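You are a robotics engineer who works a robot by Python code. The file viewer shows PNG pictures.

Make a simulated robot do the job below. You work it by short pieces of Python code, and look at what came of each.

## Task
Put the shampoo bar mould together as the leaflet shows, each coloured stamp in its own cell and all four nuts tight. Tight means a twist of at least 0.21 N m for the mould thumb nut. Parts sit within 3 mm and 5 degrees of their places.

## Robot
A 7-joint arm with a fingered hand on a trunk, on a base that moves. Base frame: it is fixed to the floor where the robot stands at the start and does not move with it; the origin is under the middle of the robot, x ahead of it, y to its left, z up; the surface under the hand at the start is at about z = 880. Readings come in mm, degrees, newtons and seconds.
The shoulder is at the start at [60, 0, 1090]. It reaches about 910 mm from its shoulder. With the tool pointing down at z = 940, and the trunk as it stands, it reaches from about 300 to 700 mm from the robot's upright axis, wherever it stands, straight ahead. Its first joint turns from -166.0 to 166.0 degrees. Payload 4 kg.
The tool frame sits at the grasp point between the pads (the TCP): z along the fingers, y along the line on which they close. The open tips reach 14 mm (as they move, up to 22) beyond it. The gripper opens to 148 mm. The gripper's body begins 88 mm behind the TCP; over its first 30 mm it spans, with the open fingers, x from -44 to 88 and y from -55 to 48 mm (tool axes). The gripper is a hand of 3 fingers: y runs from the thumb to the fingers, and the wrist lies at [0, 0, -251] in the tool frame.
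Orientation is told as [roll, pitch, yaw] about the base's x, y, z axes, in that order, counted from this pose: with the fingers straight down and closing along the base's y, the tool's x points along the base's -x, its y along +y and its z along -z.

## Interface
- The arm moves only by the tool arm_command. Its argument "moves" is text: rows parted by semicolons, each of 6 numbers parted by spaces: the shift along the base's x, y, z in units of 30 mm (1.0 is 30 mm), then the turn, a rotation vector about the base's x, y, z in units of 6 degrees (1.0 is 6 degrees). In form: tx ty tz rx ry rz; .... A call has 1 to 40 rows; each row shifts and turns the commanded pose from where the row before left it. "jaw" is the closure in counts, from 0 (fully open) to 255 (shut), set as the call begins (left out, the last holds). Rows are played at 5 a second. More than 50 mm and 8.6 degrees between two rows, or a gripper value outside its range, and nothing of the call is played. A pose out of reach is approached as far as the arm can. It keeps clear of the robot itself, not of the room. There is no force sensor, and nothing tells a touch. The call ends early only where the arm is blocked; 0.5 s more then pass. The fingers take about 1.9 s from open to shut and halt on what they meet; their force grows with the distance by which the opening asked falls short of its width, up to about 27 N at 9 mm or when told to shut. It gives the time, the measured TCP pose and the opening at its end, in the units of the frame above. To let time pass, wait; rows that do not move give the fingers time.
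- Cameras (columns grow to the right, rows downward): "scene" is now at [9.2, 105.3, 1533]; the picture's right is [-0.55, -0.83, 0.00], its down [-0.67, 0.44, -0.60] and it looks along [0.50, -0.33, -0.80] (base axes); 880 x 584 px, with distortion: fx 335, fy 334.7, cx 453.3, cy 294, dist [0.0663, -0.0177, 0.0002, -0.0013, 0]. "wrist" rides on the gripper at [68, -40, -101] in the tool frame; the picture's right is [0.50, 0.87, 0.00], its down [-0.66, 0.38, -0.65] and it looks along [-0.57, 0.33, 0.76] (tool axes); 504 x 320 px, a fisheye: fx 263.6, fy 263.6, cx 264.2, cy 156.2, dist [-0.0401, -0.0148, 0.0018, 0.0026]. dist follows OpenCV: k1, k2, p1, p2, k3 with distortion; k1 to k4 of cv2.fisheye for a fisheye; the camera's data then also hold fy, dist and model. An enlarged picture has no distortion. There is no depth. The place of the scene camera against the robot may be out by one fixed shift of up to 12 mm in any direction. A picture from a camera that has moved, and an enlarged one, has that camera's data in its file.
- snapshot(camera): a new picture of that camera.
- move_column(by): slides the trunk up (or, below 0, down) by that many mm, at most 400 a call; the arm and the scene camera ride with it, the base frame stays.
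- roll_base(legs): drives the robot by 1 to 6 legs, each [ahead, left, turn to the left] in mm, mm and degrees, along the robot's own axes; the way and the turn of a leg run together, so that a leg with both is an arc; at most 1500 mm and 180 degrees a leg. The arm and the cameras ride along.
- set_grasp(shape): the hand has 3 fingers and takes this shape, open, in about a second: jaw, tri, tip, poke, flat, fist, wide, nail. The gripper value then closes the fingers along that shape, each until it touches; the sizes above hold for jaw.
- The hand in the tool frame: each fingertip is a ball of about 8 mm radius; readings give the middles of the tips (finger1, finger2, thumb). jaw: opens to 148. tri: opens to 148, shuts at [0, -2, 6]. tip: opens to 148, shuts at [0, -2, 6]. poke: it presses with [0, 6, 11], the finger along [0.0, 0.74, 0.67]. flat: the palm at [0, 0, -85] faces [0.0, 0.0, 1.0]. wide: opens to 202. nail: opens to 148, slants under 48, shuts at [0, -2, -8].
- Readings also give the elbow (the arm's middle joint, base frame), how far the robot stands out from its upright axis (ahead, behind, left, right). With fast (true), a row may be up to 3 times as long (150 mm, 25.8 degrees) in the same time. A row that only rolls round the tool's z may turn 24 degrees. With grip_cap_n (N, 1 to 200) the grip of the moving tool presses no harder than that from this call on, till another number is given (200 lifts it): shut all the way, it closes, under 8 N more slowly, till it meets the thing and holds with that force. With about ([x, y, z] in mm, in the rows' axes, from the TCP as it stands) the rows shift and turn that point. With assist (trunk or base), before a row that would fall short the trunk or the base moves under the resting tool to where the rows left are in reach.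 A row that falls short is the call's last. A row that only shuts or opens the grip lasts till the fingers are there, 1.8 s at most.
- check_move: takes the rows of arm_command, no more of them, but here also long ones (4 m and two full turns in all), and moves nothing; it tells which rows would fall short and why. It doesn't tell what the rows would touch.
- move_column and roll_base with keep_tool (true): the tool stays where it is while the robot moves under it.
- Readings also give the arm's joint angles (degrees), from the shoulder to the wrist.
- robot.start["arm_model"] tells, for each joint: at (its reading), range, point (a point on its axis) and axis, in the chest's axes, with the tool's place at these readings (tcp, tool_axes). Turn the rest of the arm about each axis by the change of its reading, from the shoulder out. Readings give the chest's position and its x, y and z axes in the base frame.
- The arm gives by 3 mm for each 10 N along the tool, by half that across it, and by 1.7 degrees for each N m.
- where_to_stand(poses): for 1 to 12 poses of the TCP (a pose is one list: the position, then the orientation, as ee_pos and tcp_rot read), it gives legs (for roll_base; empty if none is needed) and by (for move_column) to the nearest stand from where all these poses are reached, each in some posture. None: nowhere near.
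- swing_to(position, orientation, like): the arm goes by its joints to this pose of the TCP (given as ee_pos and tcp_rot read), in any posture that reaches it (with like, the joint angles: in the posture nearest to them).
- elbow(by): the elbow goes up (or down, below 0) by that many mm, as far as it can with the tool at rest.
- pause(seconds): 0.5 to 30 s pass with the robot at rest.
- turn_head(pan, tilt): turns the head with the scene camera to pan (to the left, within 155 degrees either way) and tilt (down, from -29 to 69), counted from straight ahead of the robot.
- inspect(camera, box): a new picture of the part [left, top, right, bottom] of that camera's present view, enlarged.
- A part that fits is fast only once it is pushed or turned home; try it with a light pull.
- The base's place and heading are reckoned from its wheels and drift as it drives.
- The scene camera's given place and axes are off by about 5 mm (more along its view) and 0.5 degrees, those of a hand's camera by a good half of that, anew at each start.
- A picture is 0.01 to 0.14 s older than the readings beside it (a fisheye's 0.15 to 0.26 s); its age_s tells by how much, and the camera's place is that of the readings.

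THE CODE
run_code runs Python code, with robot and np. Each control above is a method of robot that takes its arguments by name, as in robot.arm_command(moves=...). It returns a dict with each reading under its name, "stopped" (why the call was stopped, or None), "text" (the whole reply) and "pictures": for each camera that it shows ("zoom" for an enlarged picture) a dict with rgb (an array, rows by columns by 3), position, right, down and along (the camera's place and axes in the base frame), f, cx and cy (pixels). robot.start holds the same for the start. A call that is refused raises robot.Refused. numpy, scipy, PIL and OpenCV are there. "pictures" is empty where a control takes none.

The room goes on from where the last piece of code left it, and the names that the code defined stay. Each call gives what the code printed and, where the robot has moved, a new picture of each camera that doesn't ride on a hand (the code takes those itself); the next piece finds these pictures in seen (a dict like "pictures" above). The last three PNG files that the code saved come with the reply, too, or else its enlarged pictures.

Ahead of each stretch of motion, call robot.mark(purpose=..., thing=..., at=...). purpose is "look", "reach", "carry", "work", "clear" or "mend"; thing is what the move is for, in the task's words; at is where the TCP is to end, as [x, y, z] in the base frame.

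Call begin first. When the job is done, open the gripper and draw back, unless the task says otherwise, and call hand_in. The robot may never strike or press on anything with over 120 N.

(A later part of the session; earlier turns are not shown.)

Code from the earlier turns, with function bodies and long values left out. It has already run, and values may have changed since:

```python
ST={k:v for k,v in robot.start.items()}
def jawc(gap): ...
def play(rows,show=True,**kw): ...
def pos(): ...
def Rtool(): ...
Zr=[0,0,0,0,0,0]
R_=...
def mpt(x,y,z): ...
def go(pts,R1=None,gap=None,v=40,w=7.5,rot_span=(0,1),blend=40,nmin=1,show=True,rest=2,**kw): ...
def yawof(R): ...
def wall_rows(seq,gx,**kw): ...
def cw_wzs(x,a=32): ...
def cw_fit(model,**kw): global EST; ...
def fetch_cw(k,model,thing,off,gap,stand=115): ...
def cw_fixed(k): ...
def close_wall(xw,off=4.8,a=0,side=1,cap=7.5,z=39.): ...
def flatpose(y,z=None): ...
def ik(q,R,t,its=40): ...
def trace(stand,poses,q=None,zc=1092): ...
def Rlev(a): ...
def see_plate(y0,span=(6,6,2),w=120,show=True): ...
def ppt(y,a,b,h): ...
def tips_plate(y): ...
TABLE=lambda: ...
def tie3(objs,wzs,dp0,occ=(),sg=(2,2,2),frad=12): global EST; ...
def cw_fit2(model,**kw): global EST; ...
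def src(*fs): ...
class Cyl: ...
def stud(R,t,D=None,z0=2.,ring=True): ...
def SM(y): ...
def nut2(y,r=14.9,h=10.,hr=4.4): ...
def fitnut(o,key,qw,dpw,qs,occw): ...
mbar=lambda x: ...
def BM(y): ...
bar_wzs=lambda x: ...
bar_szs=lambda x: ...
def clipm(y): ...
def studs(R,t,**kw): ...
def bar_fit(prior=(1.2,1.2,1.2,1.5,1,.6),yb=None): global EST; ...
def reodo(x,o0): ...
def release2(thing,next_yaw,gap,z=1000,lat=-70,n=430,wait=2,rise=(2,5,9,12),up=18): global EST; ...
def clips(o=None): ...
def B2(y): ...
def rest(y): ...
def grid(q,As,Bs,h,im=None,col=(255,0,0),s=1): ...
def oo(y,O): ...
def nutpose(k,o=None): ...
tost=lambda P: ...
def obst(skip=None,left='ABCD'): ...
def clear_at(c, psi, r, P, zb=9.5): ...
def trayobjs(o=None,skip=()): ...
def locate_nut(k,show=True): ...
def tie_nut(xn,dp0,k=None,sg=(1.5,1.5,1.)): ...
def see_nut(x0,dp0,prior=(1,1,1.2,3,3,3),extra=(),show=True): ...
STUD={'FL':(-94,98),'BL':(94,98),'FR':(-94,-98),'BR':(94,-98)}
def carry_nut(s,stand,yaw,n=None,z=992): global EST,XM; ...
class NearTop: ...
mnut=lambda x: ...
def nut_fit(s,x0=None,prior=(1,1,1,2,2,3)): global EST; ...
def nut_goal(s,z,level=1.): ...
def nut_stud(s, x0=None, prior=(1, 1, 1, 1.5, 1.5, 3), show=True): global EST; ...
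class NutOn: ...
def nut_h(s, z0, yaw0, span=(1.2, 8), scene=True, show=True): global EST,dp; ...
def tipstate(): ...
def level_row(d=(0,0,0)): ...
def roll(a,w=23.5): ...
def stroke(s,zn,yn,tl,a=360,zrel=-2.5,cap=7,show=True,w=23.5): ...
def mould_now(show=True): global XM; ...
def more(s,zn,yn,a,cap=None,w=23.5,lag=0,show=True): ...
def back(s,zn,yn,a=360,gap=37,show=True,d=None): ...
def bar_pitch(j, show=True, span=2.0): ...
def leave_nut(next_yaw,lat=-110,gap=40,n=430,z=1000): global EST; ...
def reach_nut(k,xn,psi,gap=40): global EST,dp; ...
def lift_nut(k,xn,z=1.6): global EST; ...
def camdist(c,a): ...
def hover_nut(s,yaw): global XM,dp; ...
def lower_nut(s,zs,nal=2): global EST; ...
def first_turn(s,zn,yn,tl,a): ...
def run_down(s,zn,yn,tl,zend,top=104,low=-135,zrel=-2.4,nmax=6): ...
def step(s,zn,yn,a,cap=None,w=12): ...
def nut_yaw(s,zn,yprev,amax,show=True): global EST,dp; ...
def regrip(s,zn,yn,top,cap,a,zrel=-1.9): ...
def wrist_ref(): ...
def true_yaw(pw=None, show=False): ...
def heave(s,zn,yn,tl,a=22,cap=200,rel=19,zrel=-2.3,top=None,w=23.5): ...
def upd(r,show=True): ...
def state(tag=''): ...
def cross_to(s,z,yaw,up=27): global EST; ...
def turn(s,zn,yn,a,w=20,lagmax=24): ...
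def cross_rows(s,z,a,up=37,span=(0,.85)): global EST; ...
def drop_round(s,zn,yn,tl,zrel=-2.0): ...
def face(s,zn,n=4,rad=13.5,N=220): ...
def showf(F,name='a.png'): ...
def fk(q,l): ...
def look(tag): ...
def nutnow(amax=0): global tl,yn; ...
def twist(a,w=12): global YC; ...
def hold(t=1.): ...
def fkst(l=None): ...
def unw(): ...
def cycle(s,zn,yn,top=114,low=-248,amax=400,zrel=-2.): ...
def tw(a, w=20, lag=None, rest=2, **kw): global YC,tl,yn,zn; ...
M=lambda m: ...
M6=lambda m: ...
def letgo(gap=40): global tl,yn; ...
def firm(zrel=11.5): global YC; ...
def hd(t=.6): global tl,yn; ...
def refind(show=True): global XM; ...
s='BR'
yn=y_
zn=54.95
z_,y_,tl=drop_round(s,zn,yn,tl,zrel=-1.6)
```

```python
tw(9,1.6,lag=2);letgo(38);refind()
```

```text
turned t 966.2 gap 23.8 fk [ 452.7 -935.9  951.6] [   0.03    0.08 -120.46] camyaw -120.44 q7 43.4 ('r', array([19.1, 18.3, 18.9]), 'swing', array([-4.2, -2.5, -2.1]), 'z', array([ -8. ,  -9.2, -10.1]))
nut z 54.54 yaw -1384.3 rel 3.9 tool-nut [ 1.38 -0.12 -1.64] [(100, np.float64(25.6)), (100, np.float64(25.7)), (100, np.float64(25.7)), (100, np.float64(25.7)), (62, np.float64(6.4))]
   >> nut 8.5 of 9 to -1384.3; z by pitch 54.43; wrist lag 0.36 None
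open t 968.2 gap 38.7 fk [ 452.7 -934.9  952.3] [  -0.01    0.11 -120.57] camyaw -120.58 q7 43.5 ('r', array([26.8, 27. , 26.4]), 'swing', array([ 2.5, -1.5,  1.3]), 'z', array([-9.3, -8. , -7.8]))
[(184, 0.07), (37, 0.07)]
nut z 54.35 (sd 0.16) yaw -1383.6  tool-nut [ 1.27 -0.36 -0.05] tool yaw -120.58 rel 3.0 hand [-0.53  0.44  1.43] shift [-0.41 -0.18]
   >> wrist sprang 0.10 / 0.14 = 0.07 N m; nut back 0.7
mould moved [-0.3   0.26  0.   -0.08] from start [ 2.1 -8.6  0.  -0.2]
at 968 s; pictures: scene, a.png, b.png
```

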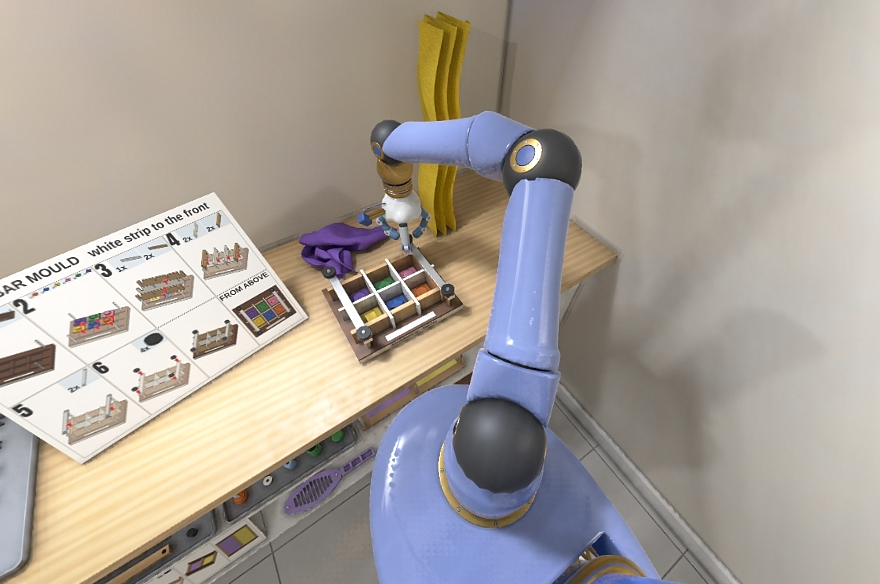

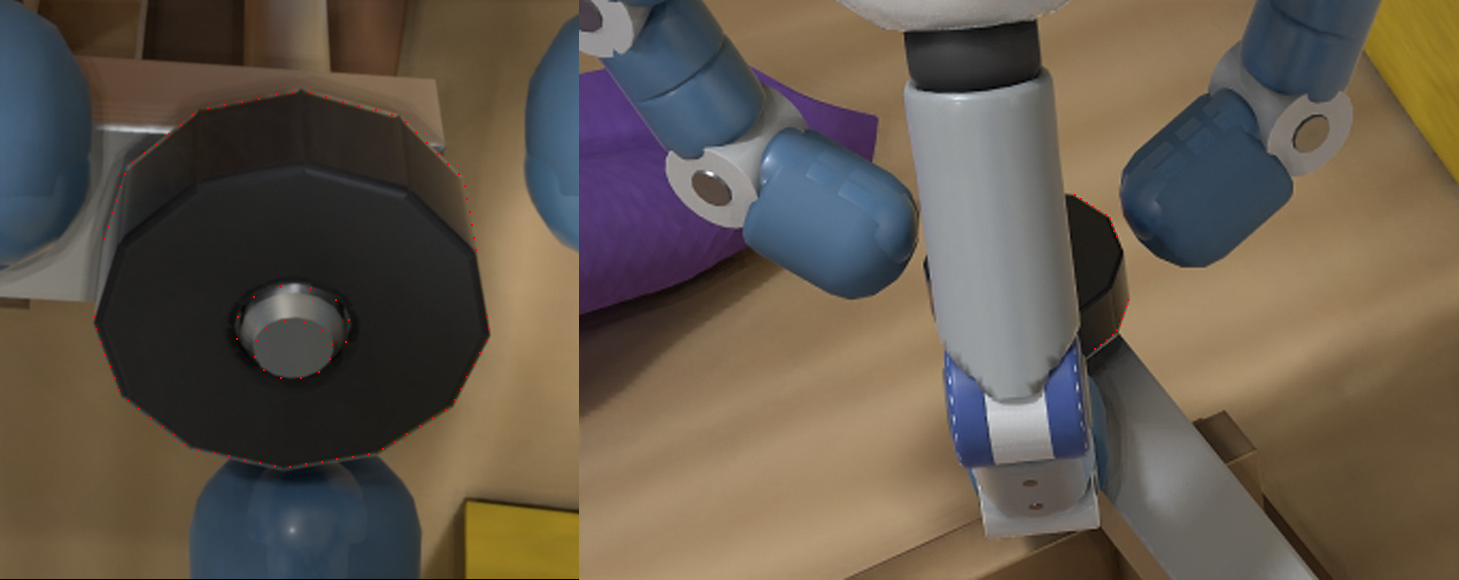

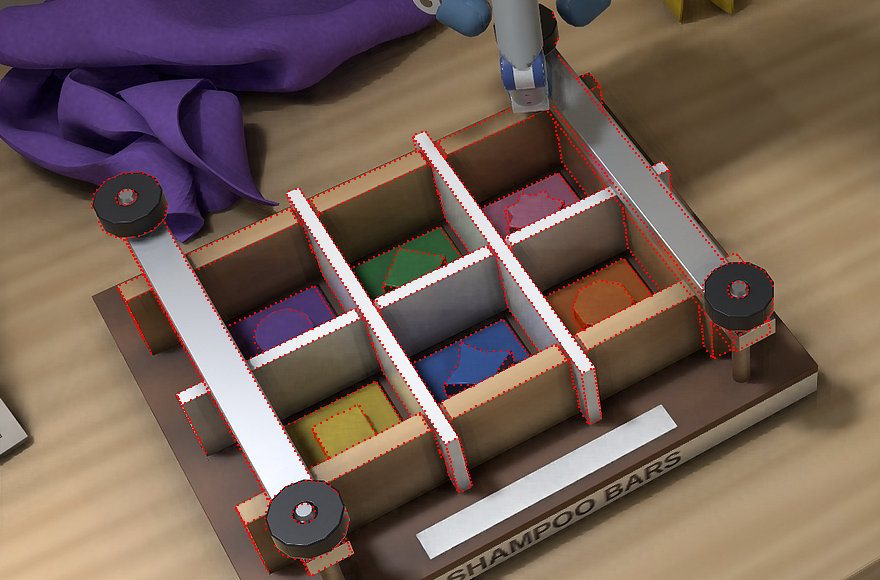

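```python
a=yn+17+30*np.round((-137-yn-17)/30)-unw();print(a)
play([[-tl[0]*.8,-tl[1]*.8,-1.2,0,0,a/3],[0,0,0,0,0,a/3],[0,0,0,0,0,a/3],Zr,Zr],show=False);look('open');YC=fkst()[1][2];z_,y_,tl=nut_yaw(s,zn,yn,0,False)
firm();tw(30,2,lag=10);y=mould_now(show=False)
```

```text
-16.02864233343827
open t 969.3 gap 38.7 fk [ 451.8 -934.7  950.9] [   0.08    0.1  -136.41] camyaw -136.33 q7 58.3 ('r', array([26.8, 27. , 26.4]), 'swing', array([ 2.5, -1.5,  1.3]), 'z', array([-9.3, -8. , -7.8]))
nut z 54.61 yaw -1383.5 rel 17.2 tool-nut [ 0.42  0.62 -2.72] [(86, np.float64(19.1)), (124, np.float64(26.3)), (124, np.float64(26.4)), (125, np.float64(26.5)), (108, np.float64(29.1))]
gripped t 971.3 gap 20.8 fk [ 451.9 -934.7  949.8] [  -0.04    0.12 -136.31] camyaw -136.25 q7 58.2 ('r', array([16.1, 16. , 17.3]), 'swing', array([-3.1, -0.4, -1. ]), 'z', array([-8.9, -8.9, -9.9]))
turned t 975.0 gap 20.2 fk [ 451.8 -934.5  950.8] [  -0.18    0.1  -166.1 ] camyaw -166.11 q7 85.2 ('r', array([16.5, 16.5, 17.3]), 'swing', array([-4.8, -6.4, -1. ]), 'z', array([-9.2, -9.2, -9.9]))
nut z 54.49 yaw -1399.0 rel 2.9 tool-nut [ 0.27 -0.14 -2.92] [(64, np.float64(28.5)), (93, np.float64(11.0)), (93, np.float64(11.0)), (93, np.float64(11.0)), (69, np.float64(16.1))]
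   >> nut 15.4 of 30 to -1399.0; z by pitch 54.38; wrist lag 0.32 None
mould moved [-0.24  0.17  0.    0.1 ]
at 975 s; pictures: scene, a.png
```

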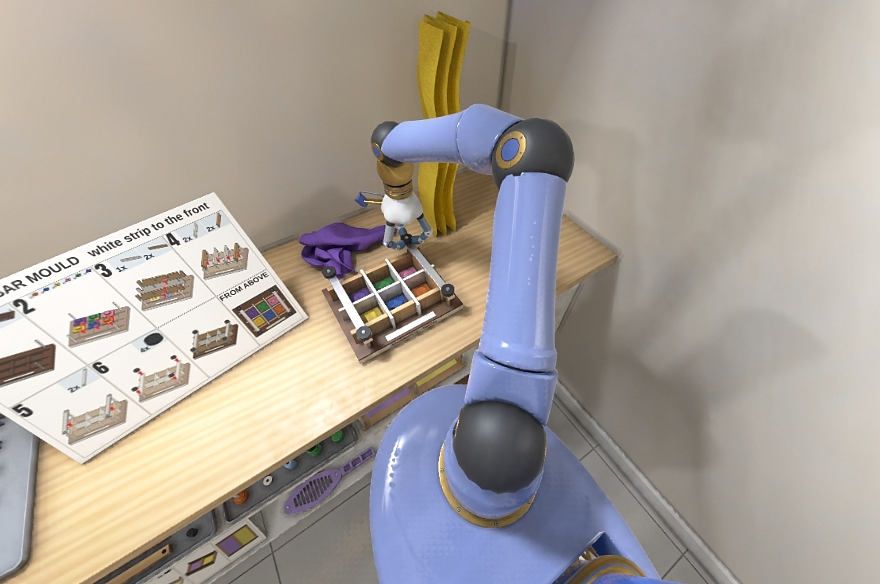

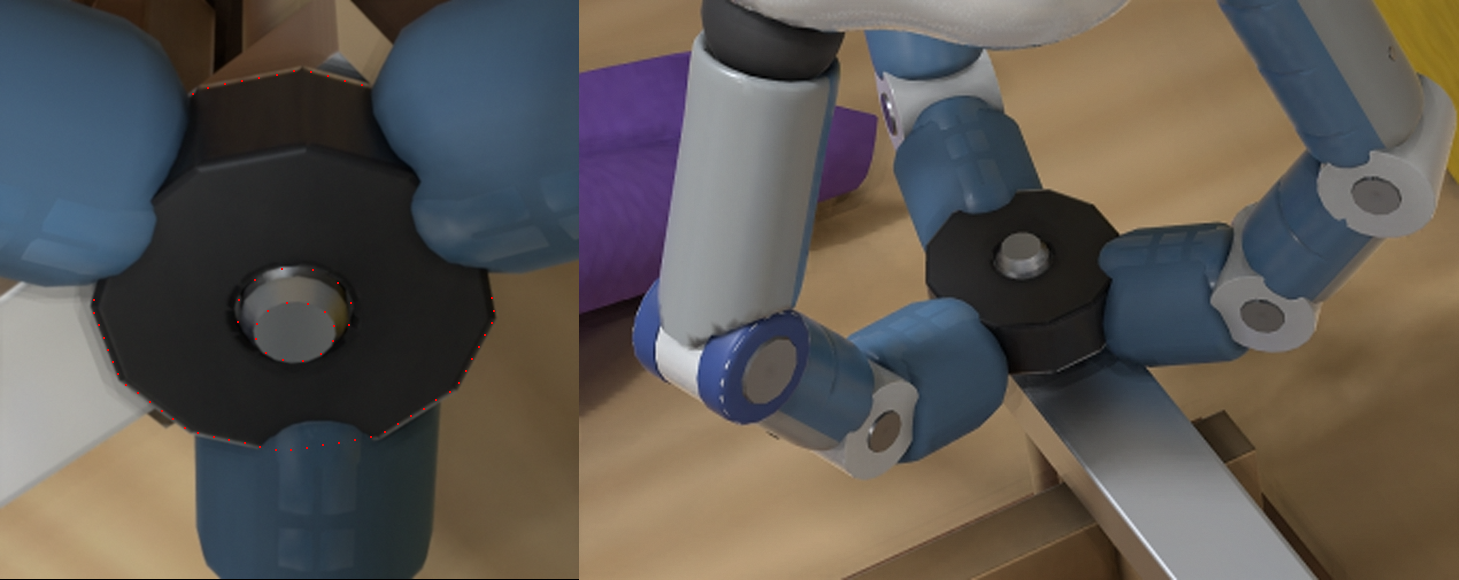

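```python
tw(10,1.3,lag=3);y=mould_now(show=False)
```

```text
turned t 977.4 gap 20.4 fk [ 452.5 -937.6  950.9] [  -0.18   -0.04 -176.12] camyaw -176.08 q7 95.6 ('r', array([16.6, 16. , 18.9]), 'swing', array([11.1, -5.1,  0. ]), 'z', array([-9.7, -9.1, -9.2]))
nut z 54.39 yaw -1399.4 rel 23.4 tool-nut [ 1.25 -1.59 -2.49] [(78, np.float64(14.2)), (87, np.float64(9.0)), (102, np.float64(10.6)), (102, np.float64(10.6)), (102, np.float64(10.7))]
   >> nut 0.4 of 10 to -1399.4; z by pitch 54.38; wrist lag 0.30 None
mould moved [-0.16  0.01  0.    0.11]
at 977 s; pictures: scene, a.png
```

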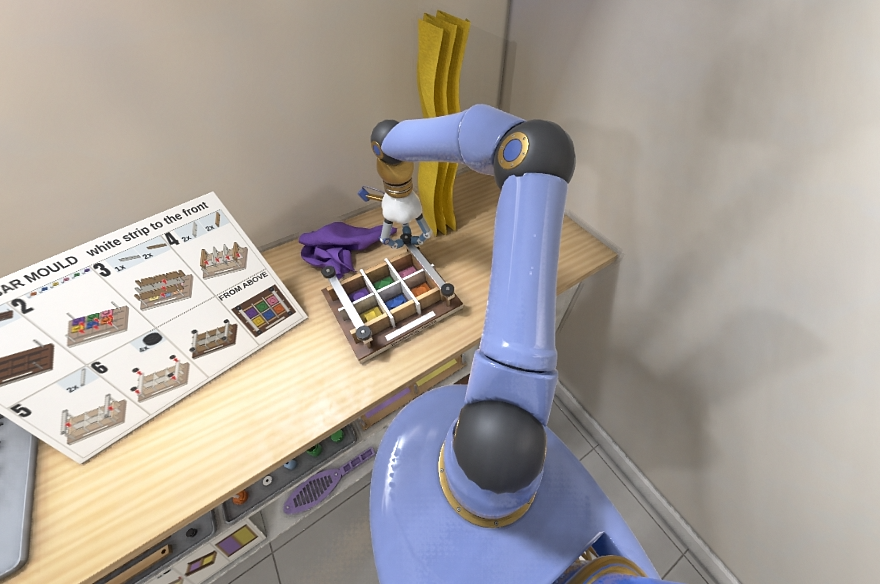

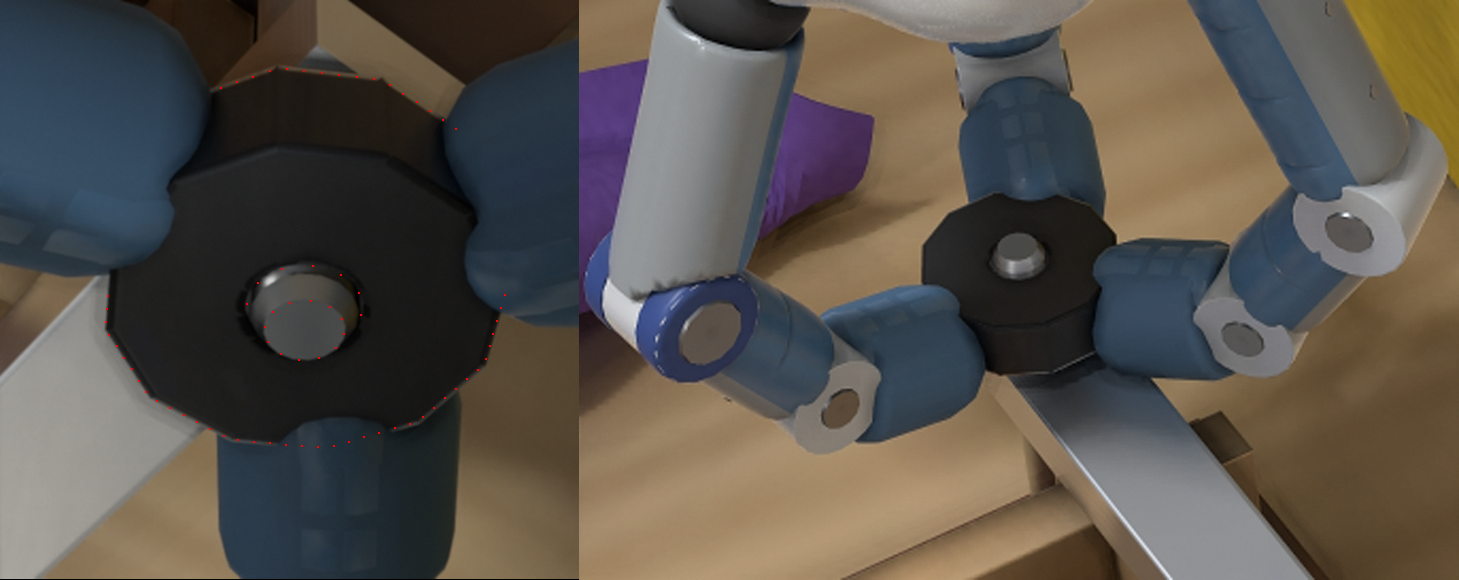

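```python
robot.mark(purpose='clear',thing='back right thumb nut',at=[float(v) for v in R_['ee_pos']] if 'R_' in globals() else None) if False else None
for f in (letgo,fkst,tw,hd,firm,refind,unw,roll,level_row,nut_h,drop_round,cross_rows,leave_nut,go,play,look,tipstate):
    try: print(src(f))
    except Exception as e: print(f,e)
```

```text
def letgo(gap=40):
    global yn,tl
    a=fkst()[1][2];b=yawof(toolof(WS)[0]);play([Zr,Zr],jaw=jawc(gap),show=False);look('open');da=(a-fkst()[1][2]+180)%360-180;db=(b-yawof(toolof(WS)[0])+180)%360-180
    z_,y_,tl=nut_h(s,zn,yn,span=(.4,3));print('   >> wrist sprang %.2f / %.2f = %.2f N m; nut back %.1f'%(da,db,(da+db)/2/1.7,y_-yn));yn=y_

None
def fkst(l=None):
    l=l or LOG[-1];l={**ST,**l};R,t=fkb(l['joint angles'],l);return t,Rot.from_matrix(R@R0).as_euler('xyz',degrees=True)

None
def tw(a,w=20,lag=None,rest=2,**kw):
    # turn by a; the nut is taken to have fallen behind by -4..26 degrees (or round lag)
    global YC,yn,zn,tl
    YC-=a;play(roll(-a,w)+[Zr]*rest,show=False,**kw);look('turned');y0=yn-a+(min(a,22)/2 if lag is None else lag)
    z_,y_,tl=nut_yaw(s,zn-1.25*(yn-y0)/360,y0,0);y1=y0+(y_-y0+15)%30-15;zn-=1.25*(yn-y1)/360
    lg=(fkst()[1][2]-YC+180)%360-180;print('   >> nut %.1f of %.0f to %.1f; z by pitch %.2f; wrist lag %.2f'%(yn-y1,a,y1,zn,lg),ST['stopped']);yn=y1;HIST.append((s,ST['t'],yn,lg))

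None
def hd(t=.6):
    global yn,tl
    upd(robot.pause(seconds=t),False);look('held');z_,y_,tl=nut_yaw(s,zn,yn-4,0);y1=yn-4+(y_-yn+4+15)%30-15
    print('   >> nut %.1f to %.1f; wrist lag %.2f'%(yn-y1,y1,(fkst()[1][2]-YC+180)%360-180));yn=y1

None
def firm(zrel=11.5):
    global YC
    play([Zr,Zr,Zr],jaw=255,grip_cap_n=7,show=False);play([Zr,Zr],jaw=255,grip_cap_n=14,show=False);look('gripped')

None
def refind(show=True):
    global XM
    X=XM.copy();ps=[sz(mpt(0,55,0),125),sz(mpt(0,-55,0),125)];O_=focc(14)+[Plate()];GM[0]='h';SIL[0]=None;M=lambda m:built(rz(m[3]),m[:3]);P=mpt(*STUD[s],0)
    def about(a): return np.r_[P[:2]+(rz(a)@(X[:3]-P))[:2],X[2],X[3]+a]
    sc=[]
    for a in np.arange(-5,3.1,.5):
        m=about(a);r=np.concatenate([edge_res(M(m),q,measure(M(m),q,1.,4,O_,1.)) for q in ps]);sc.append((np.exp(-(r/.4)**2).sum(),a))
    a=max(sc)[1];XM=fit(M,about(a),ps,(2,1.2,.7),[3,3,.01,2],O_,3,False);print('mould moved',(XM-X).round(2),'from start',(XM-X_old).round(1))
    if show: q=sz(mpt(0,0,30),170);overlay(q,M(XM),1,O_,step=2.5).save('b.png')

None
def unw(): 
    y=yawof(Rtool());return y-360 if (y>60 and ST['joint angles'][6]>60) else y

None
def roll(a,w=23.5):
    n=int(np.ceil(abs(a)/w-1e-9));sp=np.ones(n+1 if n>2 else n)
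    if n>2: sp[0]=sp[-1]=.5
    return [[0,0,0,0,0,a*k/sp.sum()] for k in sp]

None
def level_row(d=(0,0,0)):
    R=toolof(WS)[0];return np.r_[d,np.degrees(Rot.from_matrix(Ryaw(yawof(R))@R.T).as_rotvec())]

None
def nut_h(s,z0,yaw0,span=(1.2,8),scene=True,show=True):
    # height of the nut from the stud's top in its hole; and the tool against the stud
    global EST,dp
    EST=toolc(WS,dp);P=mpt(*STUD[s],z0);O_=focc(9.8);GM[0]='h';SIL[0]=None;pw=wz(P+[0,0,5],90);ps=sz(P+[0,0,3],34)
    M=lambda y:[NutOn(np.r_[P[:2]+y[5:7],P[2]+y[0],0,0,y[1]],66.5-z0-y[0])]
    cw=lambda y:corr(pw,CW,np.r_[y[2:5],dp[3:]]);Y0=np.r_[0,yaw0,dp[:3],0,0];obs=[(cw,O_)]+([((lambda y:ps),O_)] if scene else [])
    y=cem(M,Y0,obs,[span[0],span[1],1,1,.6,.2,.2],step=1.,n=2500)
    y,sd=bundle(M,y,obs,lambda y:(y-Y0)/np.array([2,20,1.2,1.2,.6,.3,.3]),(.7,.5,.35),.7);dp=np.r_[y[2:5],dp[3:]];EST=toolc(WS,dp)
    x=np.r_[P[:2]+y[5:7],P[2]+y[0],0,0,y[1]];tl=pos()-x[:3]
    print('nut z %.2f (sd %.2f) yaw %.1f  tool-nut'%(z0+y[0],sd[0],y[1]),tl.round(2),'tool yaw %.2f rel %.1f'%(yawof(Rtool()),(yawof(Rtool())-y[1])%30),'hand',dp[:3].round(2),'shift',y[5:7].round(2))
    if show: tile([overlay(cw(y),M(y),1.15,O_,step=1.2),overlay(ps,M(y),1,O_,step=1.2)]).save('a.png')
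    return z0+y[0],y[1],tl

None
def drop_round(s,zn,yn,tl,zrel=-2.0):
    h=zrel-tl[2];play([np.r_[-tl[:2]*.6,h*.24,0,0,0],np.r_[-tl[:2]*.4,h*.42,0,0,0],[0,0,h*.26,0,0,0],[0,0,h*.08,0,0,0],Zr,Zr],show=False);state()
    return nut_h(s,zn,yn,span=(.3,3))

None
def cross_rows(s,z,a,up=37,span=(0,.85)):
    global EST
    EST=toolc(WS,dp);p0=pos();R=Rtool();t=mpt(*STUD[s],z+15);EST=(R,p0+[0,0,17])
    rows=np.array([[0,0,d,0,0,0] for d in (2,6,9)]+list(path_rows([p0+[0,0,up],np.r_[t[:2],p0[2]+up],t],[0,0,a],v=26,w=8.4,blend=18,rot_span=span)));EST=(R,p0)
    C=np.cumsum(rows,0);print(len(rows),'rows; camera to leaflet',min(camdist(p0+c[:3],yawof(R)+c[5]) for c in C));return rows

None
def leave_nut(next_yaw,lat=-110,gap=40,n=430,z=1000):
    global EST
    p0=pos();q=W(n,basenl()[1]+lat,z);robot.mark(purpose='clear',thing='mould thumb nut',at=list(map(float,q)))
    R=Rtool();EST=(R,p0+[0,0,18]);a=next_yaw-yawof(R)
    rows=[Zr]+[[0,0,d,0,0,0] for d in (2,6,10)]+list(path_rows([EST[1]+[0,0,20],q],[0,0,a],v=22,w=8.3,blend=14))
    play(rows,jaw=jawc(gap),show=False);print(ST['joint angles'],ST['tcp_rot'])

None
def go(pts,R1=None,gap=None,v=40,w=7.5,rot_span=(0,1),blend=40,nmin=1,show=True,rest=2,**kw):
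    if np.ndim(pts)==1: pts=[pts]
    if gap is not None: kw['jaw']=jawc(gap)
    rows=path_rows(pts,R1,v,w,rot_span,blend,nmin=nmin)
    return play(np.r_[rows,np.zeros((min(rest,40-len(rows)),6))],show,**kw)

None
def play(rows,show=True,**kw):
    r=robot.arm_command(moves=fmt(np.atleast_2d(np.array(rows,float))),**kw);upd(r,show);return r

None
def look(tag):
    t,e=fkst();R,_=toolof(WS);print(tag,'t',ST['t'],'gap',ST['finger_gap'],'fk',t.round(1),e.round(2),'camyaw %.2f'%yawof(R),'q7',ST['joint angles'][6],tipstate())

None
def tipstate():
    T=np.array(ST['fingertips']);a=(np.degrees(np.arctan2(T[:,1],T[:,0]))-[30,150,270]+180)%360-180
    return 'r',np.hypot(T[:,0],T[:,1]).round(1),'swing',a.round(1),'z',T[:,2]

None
at 977 s; pictures: none, as the robot has not moved
```

```python
print(s,zn,yn,tl,ST['finger_gap'],ST['tcp_rot'],ST['joint angles'],pos())
robot.mark(purpose='clear',thing='back right thumb nut',at=[float(v) for v in pos()])
letgo(38)
print(tipstate(),yawof(Rtool()))
```

```text
BR 54.37855905079768 -1399.4306784050198 [ 1.25 -1.59 -2.49] 20.4 [-0.2, 0.0, -176.1] [-131.4, -49.9, -124.3, 85.8, -43.0, 67.5, 95.6] [ 451.43 -936.7   951.59]
open t 978.8 gap 38.1 fk [ 453.  -934.6  952.3] [  -0.17   -0.   -176.38] camyaw -176.41 q7 96.0 ('r', array([26.4, 26. , 26.9]), 'swing', array([0.4, 1.1, 0.4]), 'z', array([-8.8, -8.8, -8.1]))
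[(175, 0.05), (177, 0.09)]
nut z 54.52 (sd 0.10) yaw -1398.7  tool-nut [ 0.46  0.95 -2.53] tool yaw -176.41 rel 22.3 hand [-0.85  0.42  0.81] shift [-0.31 -0.09]
   >> wrist sprang 0.27 / 0.34 = 0.18 N m; nut back 0.7
('r', array([26.4, 26. , 26.9]), 'swing', array([0.4, 1.1, 0.4]), 'z', array([-8.8, -8.8, -8.1])) -176.4119704524694
at 979 s; pictures: scene, a.png
```

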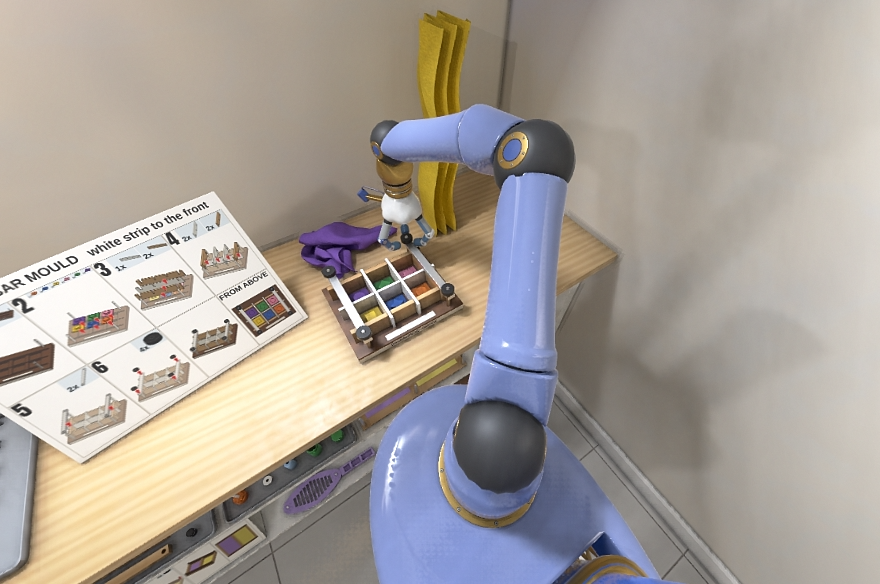

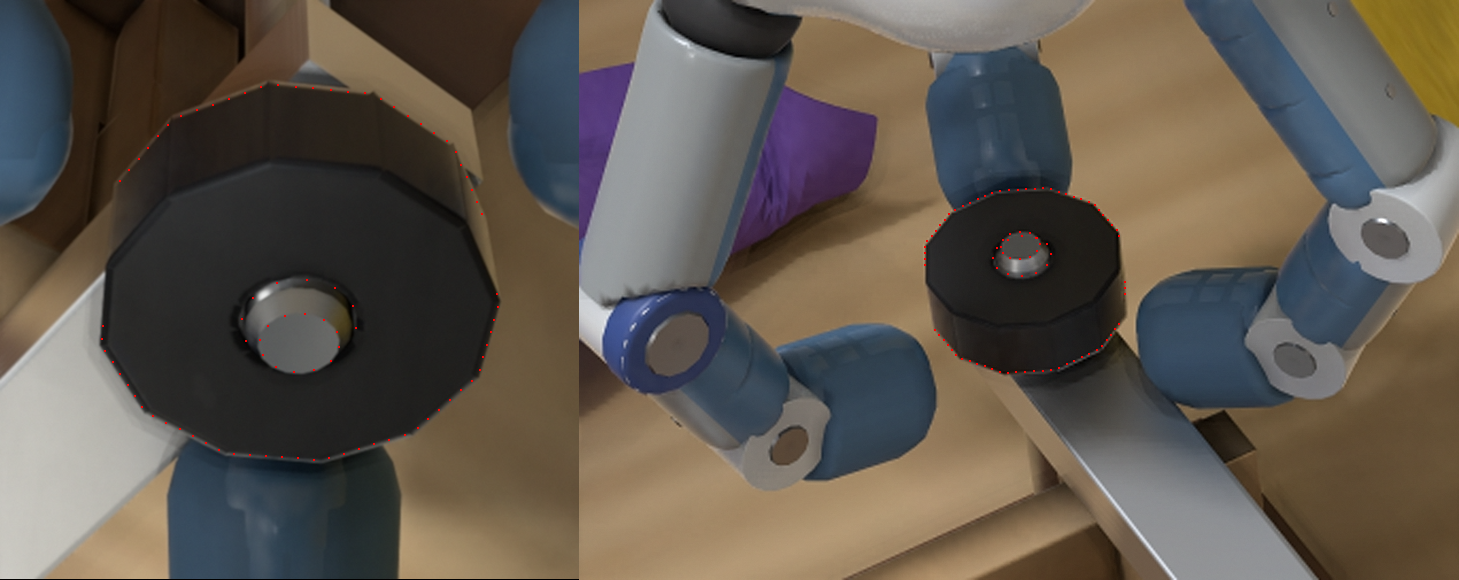

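```python
zn=54.45
P=mpt(*STUD[s],zn);robot.mark(purpose='reach',thing='back right thumb nut',at=[float(v) for v in P+[0,0,12]])
y_now=yawof(Rtool());y_goal=yn+22+30*np.round((-146-yn-22)/30);a=y_goal-y_now;print(y_goal,a)
rows=[[0,0,2,0,0,0],[0,0,6,0,0,0],[0,0,9,0,0,a*.1],[0,0,10,0,0,a*.27],[0,0,8,0,0,a*.27],[0,0,4,0,0,a*.26],[0,0,1,0,0,a*.1],Zr]
play(rows,show=False);look('up')
upd(robot.set_grasp(shape='jaw'),False);look('jaw');print(pos()-P, ST['tcp_rot'])
```

```text
-146.70319521256147 29.708775239907936
up t 980.5 gap 38.2 fk [ 452.9 -935.   993.4] [  -0.01    0.25 -146.89] camyaw -146.98 q7 67.7 ('r', array([26.4, 26.2, 26.9]), 'swing', array([ 0.4, -0.5,  0.4]), 'z', array([-8.8, -7.6, -8.1]))
jaw t 981.4 gap 143.1 fk [ 453.4 -935.4  993.7] [   0.03    0.3  -147.16] camyaw -147.04 q7 67.9 ('r', array([81.4, 82. , 80. ]), 'swing', array([ 0.7,  0.5, -0.1]), 'z', array([5.8, 5.9, 5.4]))
[ 2.51 -0.86 38.34] [0.0, 0.3, -147.1]
at 981 s; pictures: scene
```

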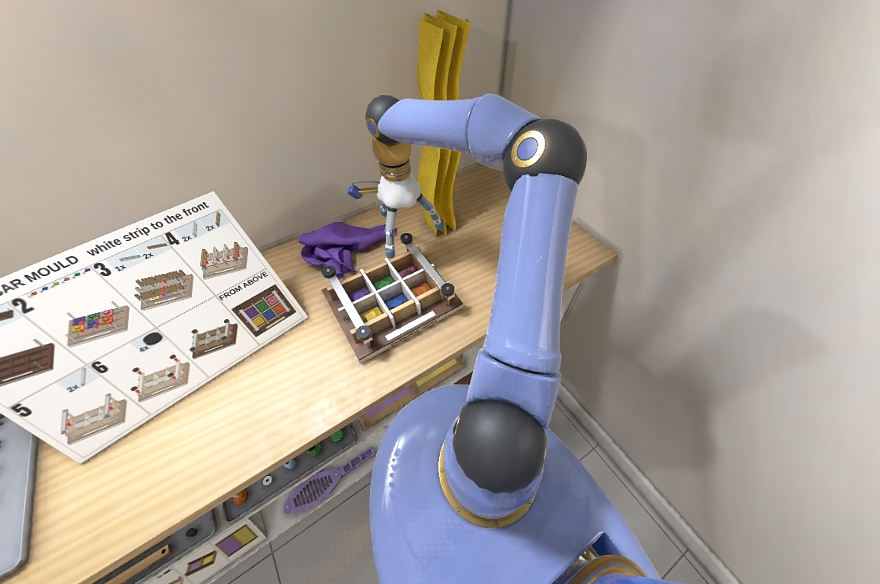

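```python
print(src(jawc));d=P+[0,0,26]-pos()
rows=[Zr,Zr,Zr]+[np.r_[d*k,0,0,0] for k in (.1,.25,.3,.25,.1)]+[Zr,Zr]
play(rows,jaw=jawc(41),show=False);look('over')
z_,y_,tl=nut_h(s,zn,yn,span=(.4,3))
```

```text
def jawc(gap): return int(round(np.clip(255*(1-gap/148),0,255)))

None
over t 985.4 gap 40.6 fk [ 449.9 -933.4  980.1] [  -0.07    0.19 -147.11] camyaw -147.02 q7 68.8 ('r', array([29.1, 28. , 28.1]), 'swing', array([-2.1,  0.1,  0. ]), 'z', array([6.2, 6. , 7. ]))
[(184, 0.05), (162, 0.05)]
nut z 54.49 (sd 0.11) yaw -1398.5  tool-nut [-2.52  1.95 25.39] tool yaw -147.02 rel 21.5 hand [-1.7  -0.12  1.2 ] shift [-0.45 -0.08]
at 985 s; pictures: scene, a.png
```

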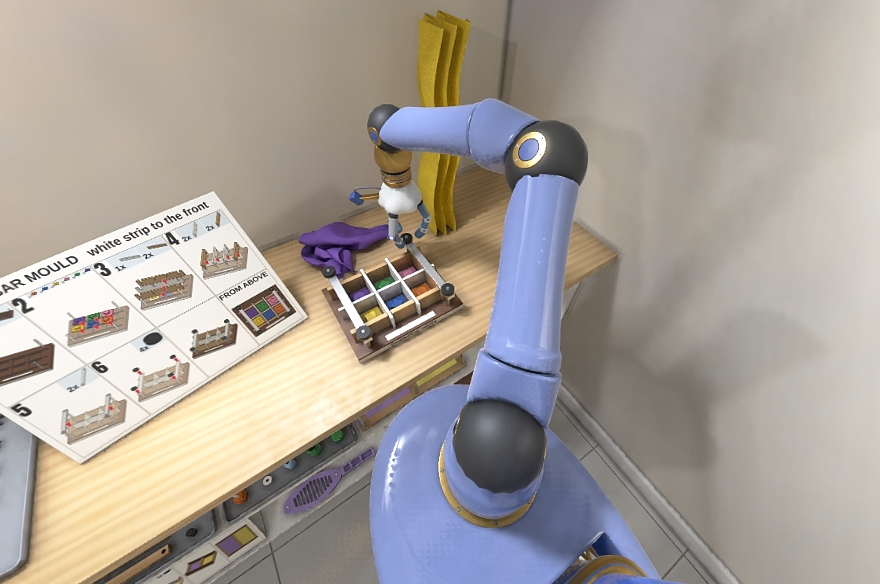

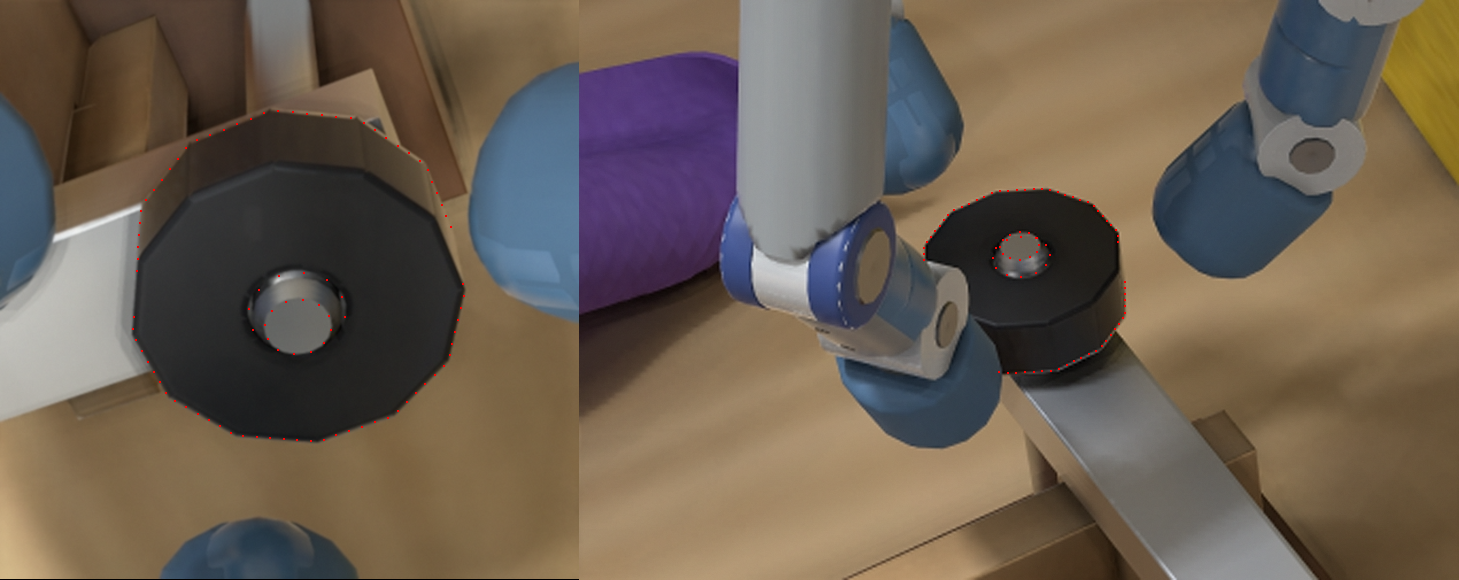

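```python
zn,yn=z_,y_
z_,y_,tl=drop_round(s,zn,yn,tl,12.0);look('down')
```

```text
t 986.7 pos [ 451.68 -935.34  965.89] rot [  -0.01    0.17 -147.1 ] q [-128.4, -51.9, -117.7, 85.4, -47.1, 71.4, 69.0] tips [[25.7, 13.6, 6.2], [-24.3, 14.0, 6.0], [0.0, -28.1, 7.0]]
[(175, 0.05), (166, 0.09)]
nut z 54.56 (sd 0.10) yaw -1398.7  tool-nut [ 0.25 -0.83 12.33] tool yaw -147.10 rel 21.6 hand [-1.57 -0.67  0.71] shift [-0.32 -0.07]
down t 986.7 gap 40.6 fk [ 452.4 -936.2  966.8] [  -0.05    0.25 -147.17] camyaw -147.10 q7 69.0 ('r', array([29.1, 28. , 28.1]), 'swing', array([-2.1,  0.1,  0. ]), 'z', array([6.2, 6. , 7. ]))
at 987 s; pictures: scene, a.png
```

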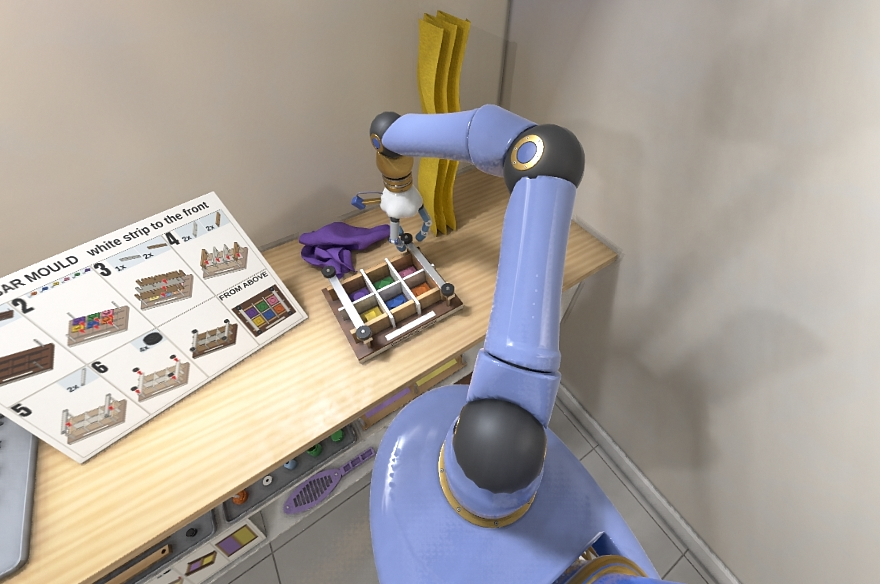

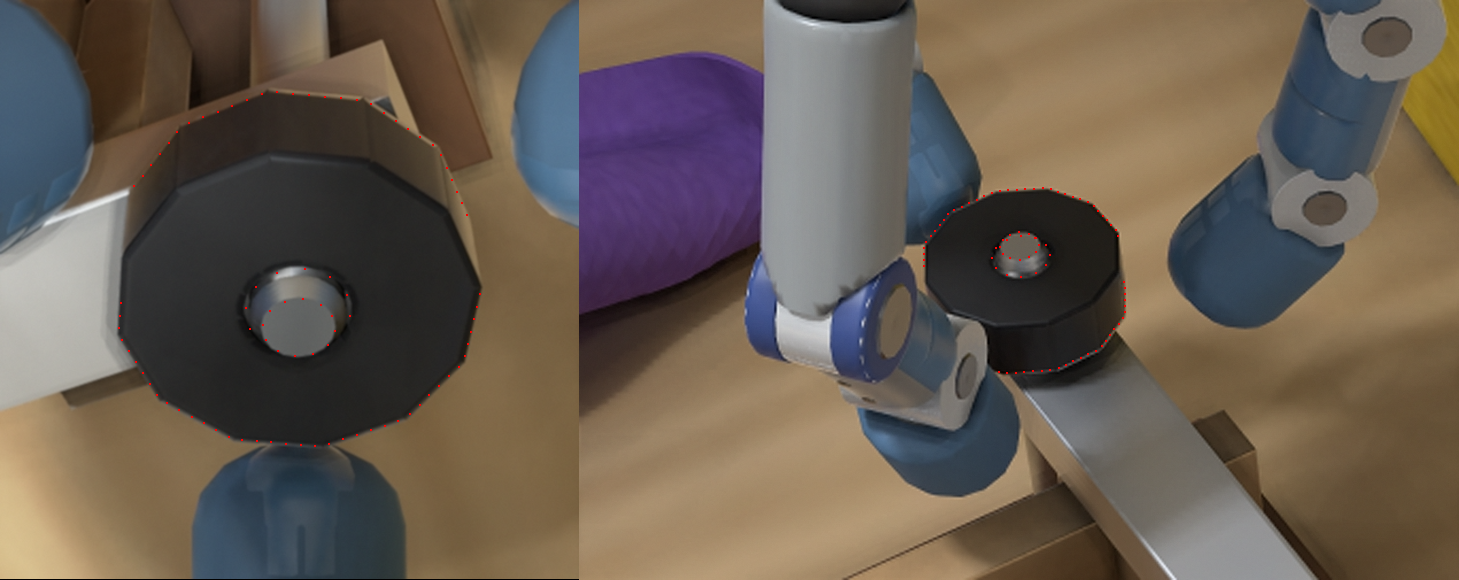

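```python
yn=y_;zn=54.5
robot.mark(purpose='work',thing='back right thumb nut',at=[float(v) for v in pos()])
YC=fkst()[1][2];firm();tw(11,2.2,lag=9)
```

```text
gripped t 988.9 gap 25.1 fk [ 452.5 -936.1  966.8] [  -0.04    0.25 -147.17] camyaw -147.14 q7 69.0 ('r', array([19.2, 18.6, 21.4]), 'swing', array([-0.6, -0.7, -1.9]), 'z', array([6.1, 5. , 6. ]))
turned t 990.7 gap 24.5 fk [ 452.2 -936.2  966.5] [  -0.35   -0.13 -157.34] camyaw -157.37 q7 78.1 ('r', array([20.9, 18.5, 19.8]), 'swing', array([-8.1, -8. , -0.9]), 'z', array([5.2, 4.6, 5.3]))
nut z 54.45 yaw -1398.8 rel 11.4 tool-nut [-0.36 -0.72 11.71] [(72, np.float64(1.1)), (105, np.float64(11.2)), (105, np.float64(11.3)), (105, np.float64(11.3)), (75, np.float64(17.3))]
   >> nut 0.1 of 11 to -1398.8; z by pitch 54.50; wrist lag 0.83 None
at 991 s; pictures: scene, a.png
```

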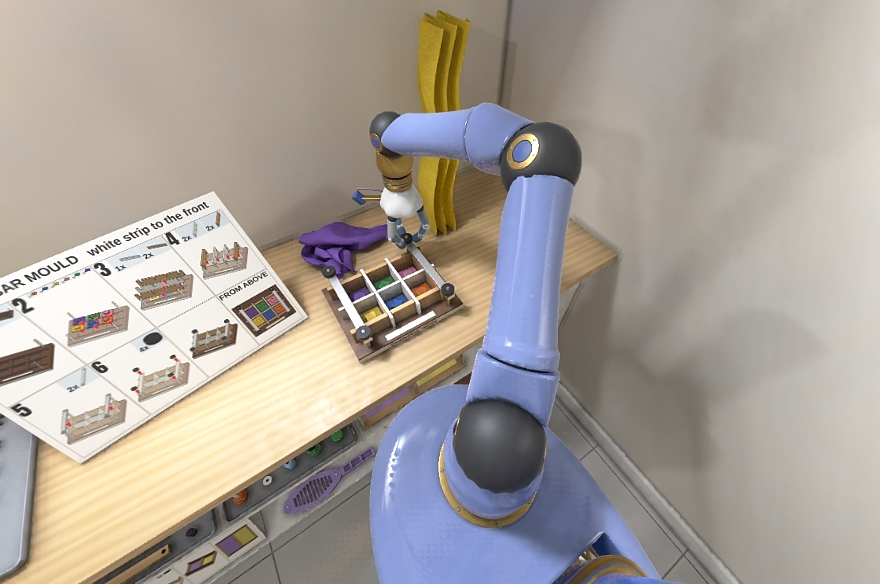

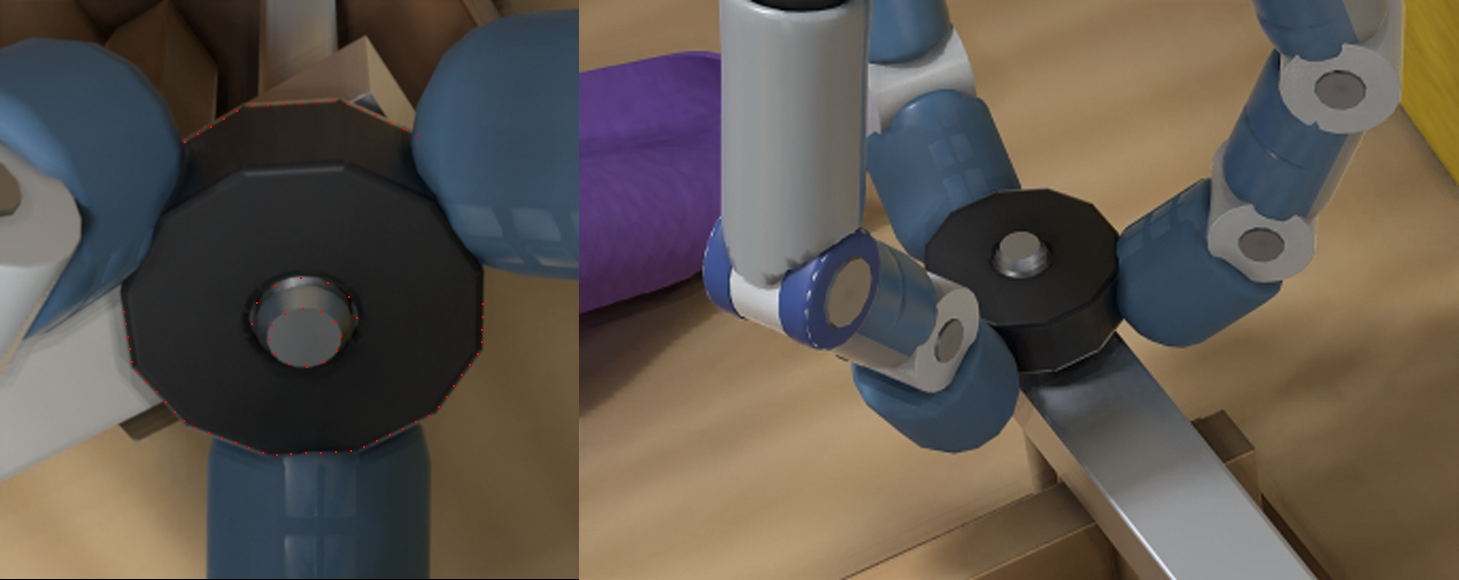

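```python
tw(9,1.3,lag=5,rest=3)
```

```text
turned t 993.0 gap 24.9 fk [ 452.1 -935.8  966.3] [  -0.43   -0.21 -166.16] camyaw -166.12 q7 86.1 ('r', array([19.7, 19.3, 19.8]), 'swing', array([-6.7, -5.5, -0.9]), 'z', array([5.3, 5.5, 5.3]))
nut z 54.53 yaw -1398.9 rel 2.8 tool-nut [ 0.09 -0.27 11.49] [(82, np.float64(7.2)), (103, np.float64(11.1)), (103, np.float64(11.1)), (103, np.float64(11.1)), (73, np.float64(19.5))]
   >> nut 0.2 of 9 to -1398.9; z by pitch 54.50; wrist lag 1.01 None
at 993 s; pictures: scene, a.png
```

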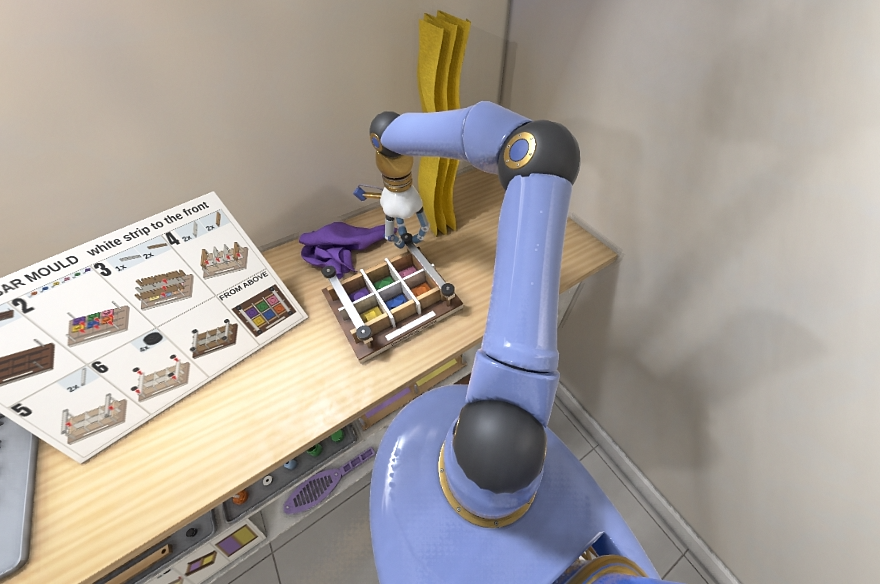

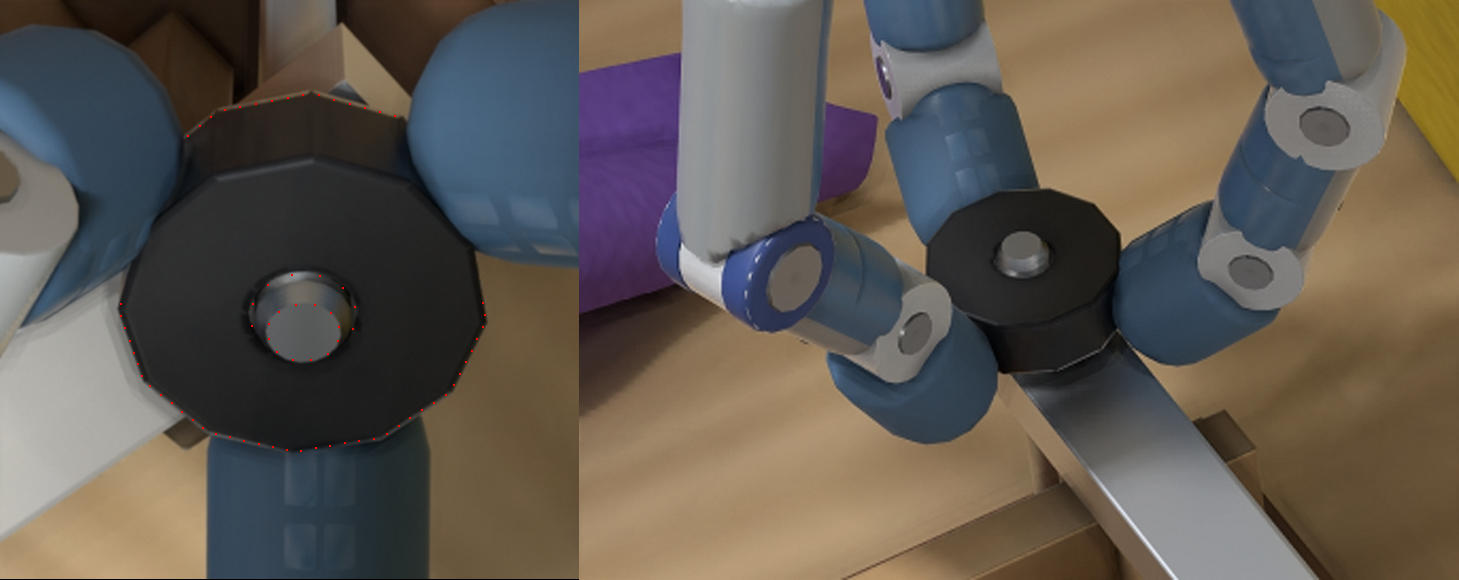

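```python
hd(1.0)
```

```text
held t 994.0 gap 24.9 fk [ 452.  -935.9  966.3] [  -0.43   -0.21 -166.06] camyaw -166.04 q7 86.0 ('r', array([19.7, 18.3, 19.8]), 'swing', array([-3.2, -0.5, -0.9]), 'z', array([5.6, 4.9, 5.3]))
nut z 54.52 yaw -1399.0 rel 3.0 tool-nut [ 0.05 -0.52 11.48] [(69, np.float64(2.5)), (106, np.float64(11.0)), (106, np.float64(11.0)), (106, np.float64(11.0)), (89, np.float64(14.0))]
   >> nut 0.1 to -1399.0; wrist lag 1.11
at 994 s; pictures: scene, a.png
```

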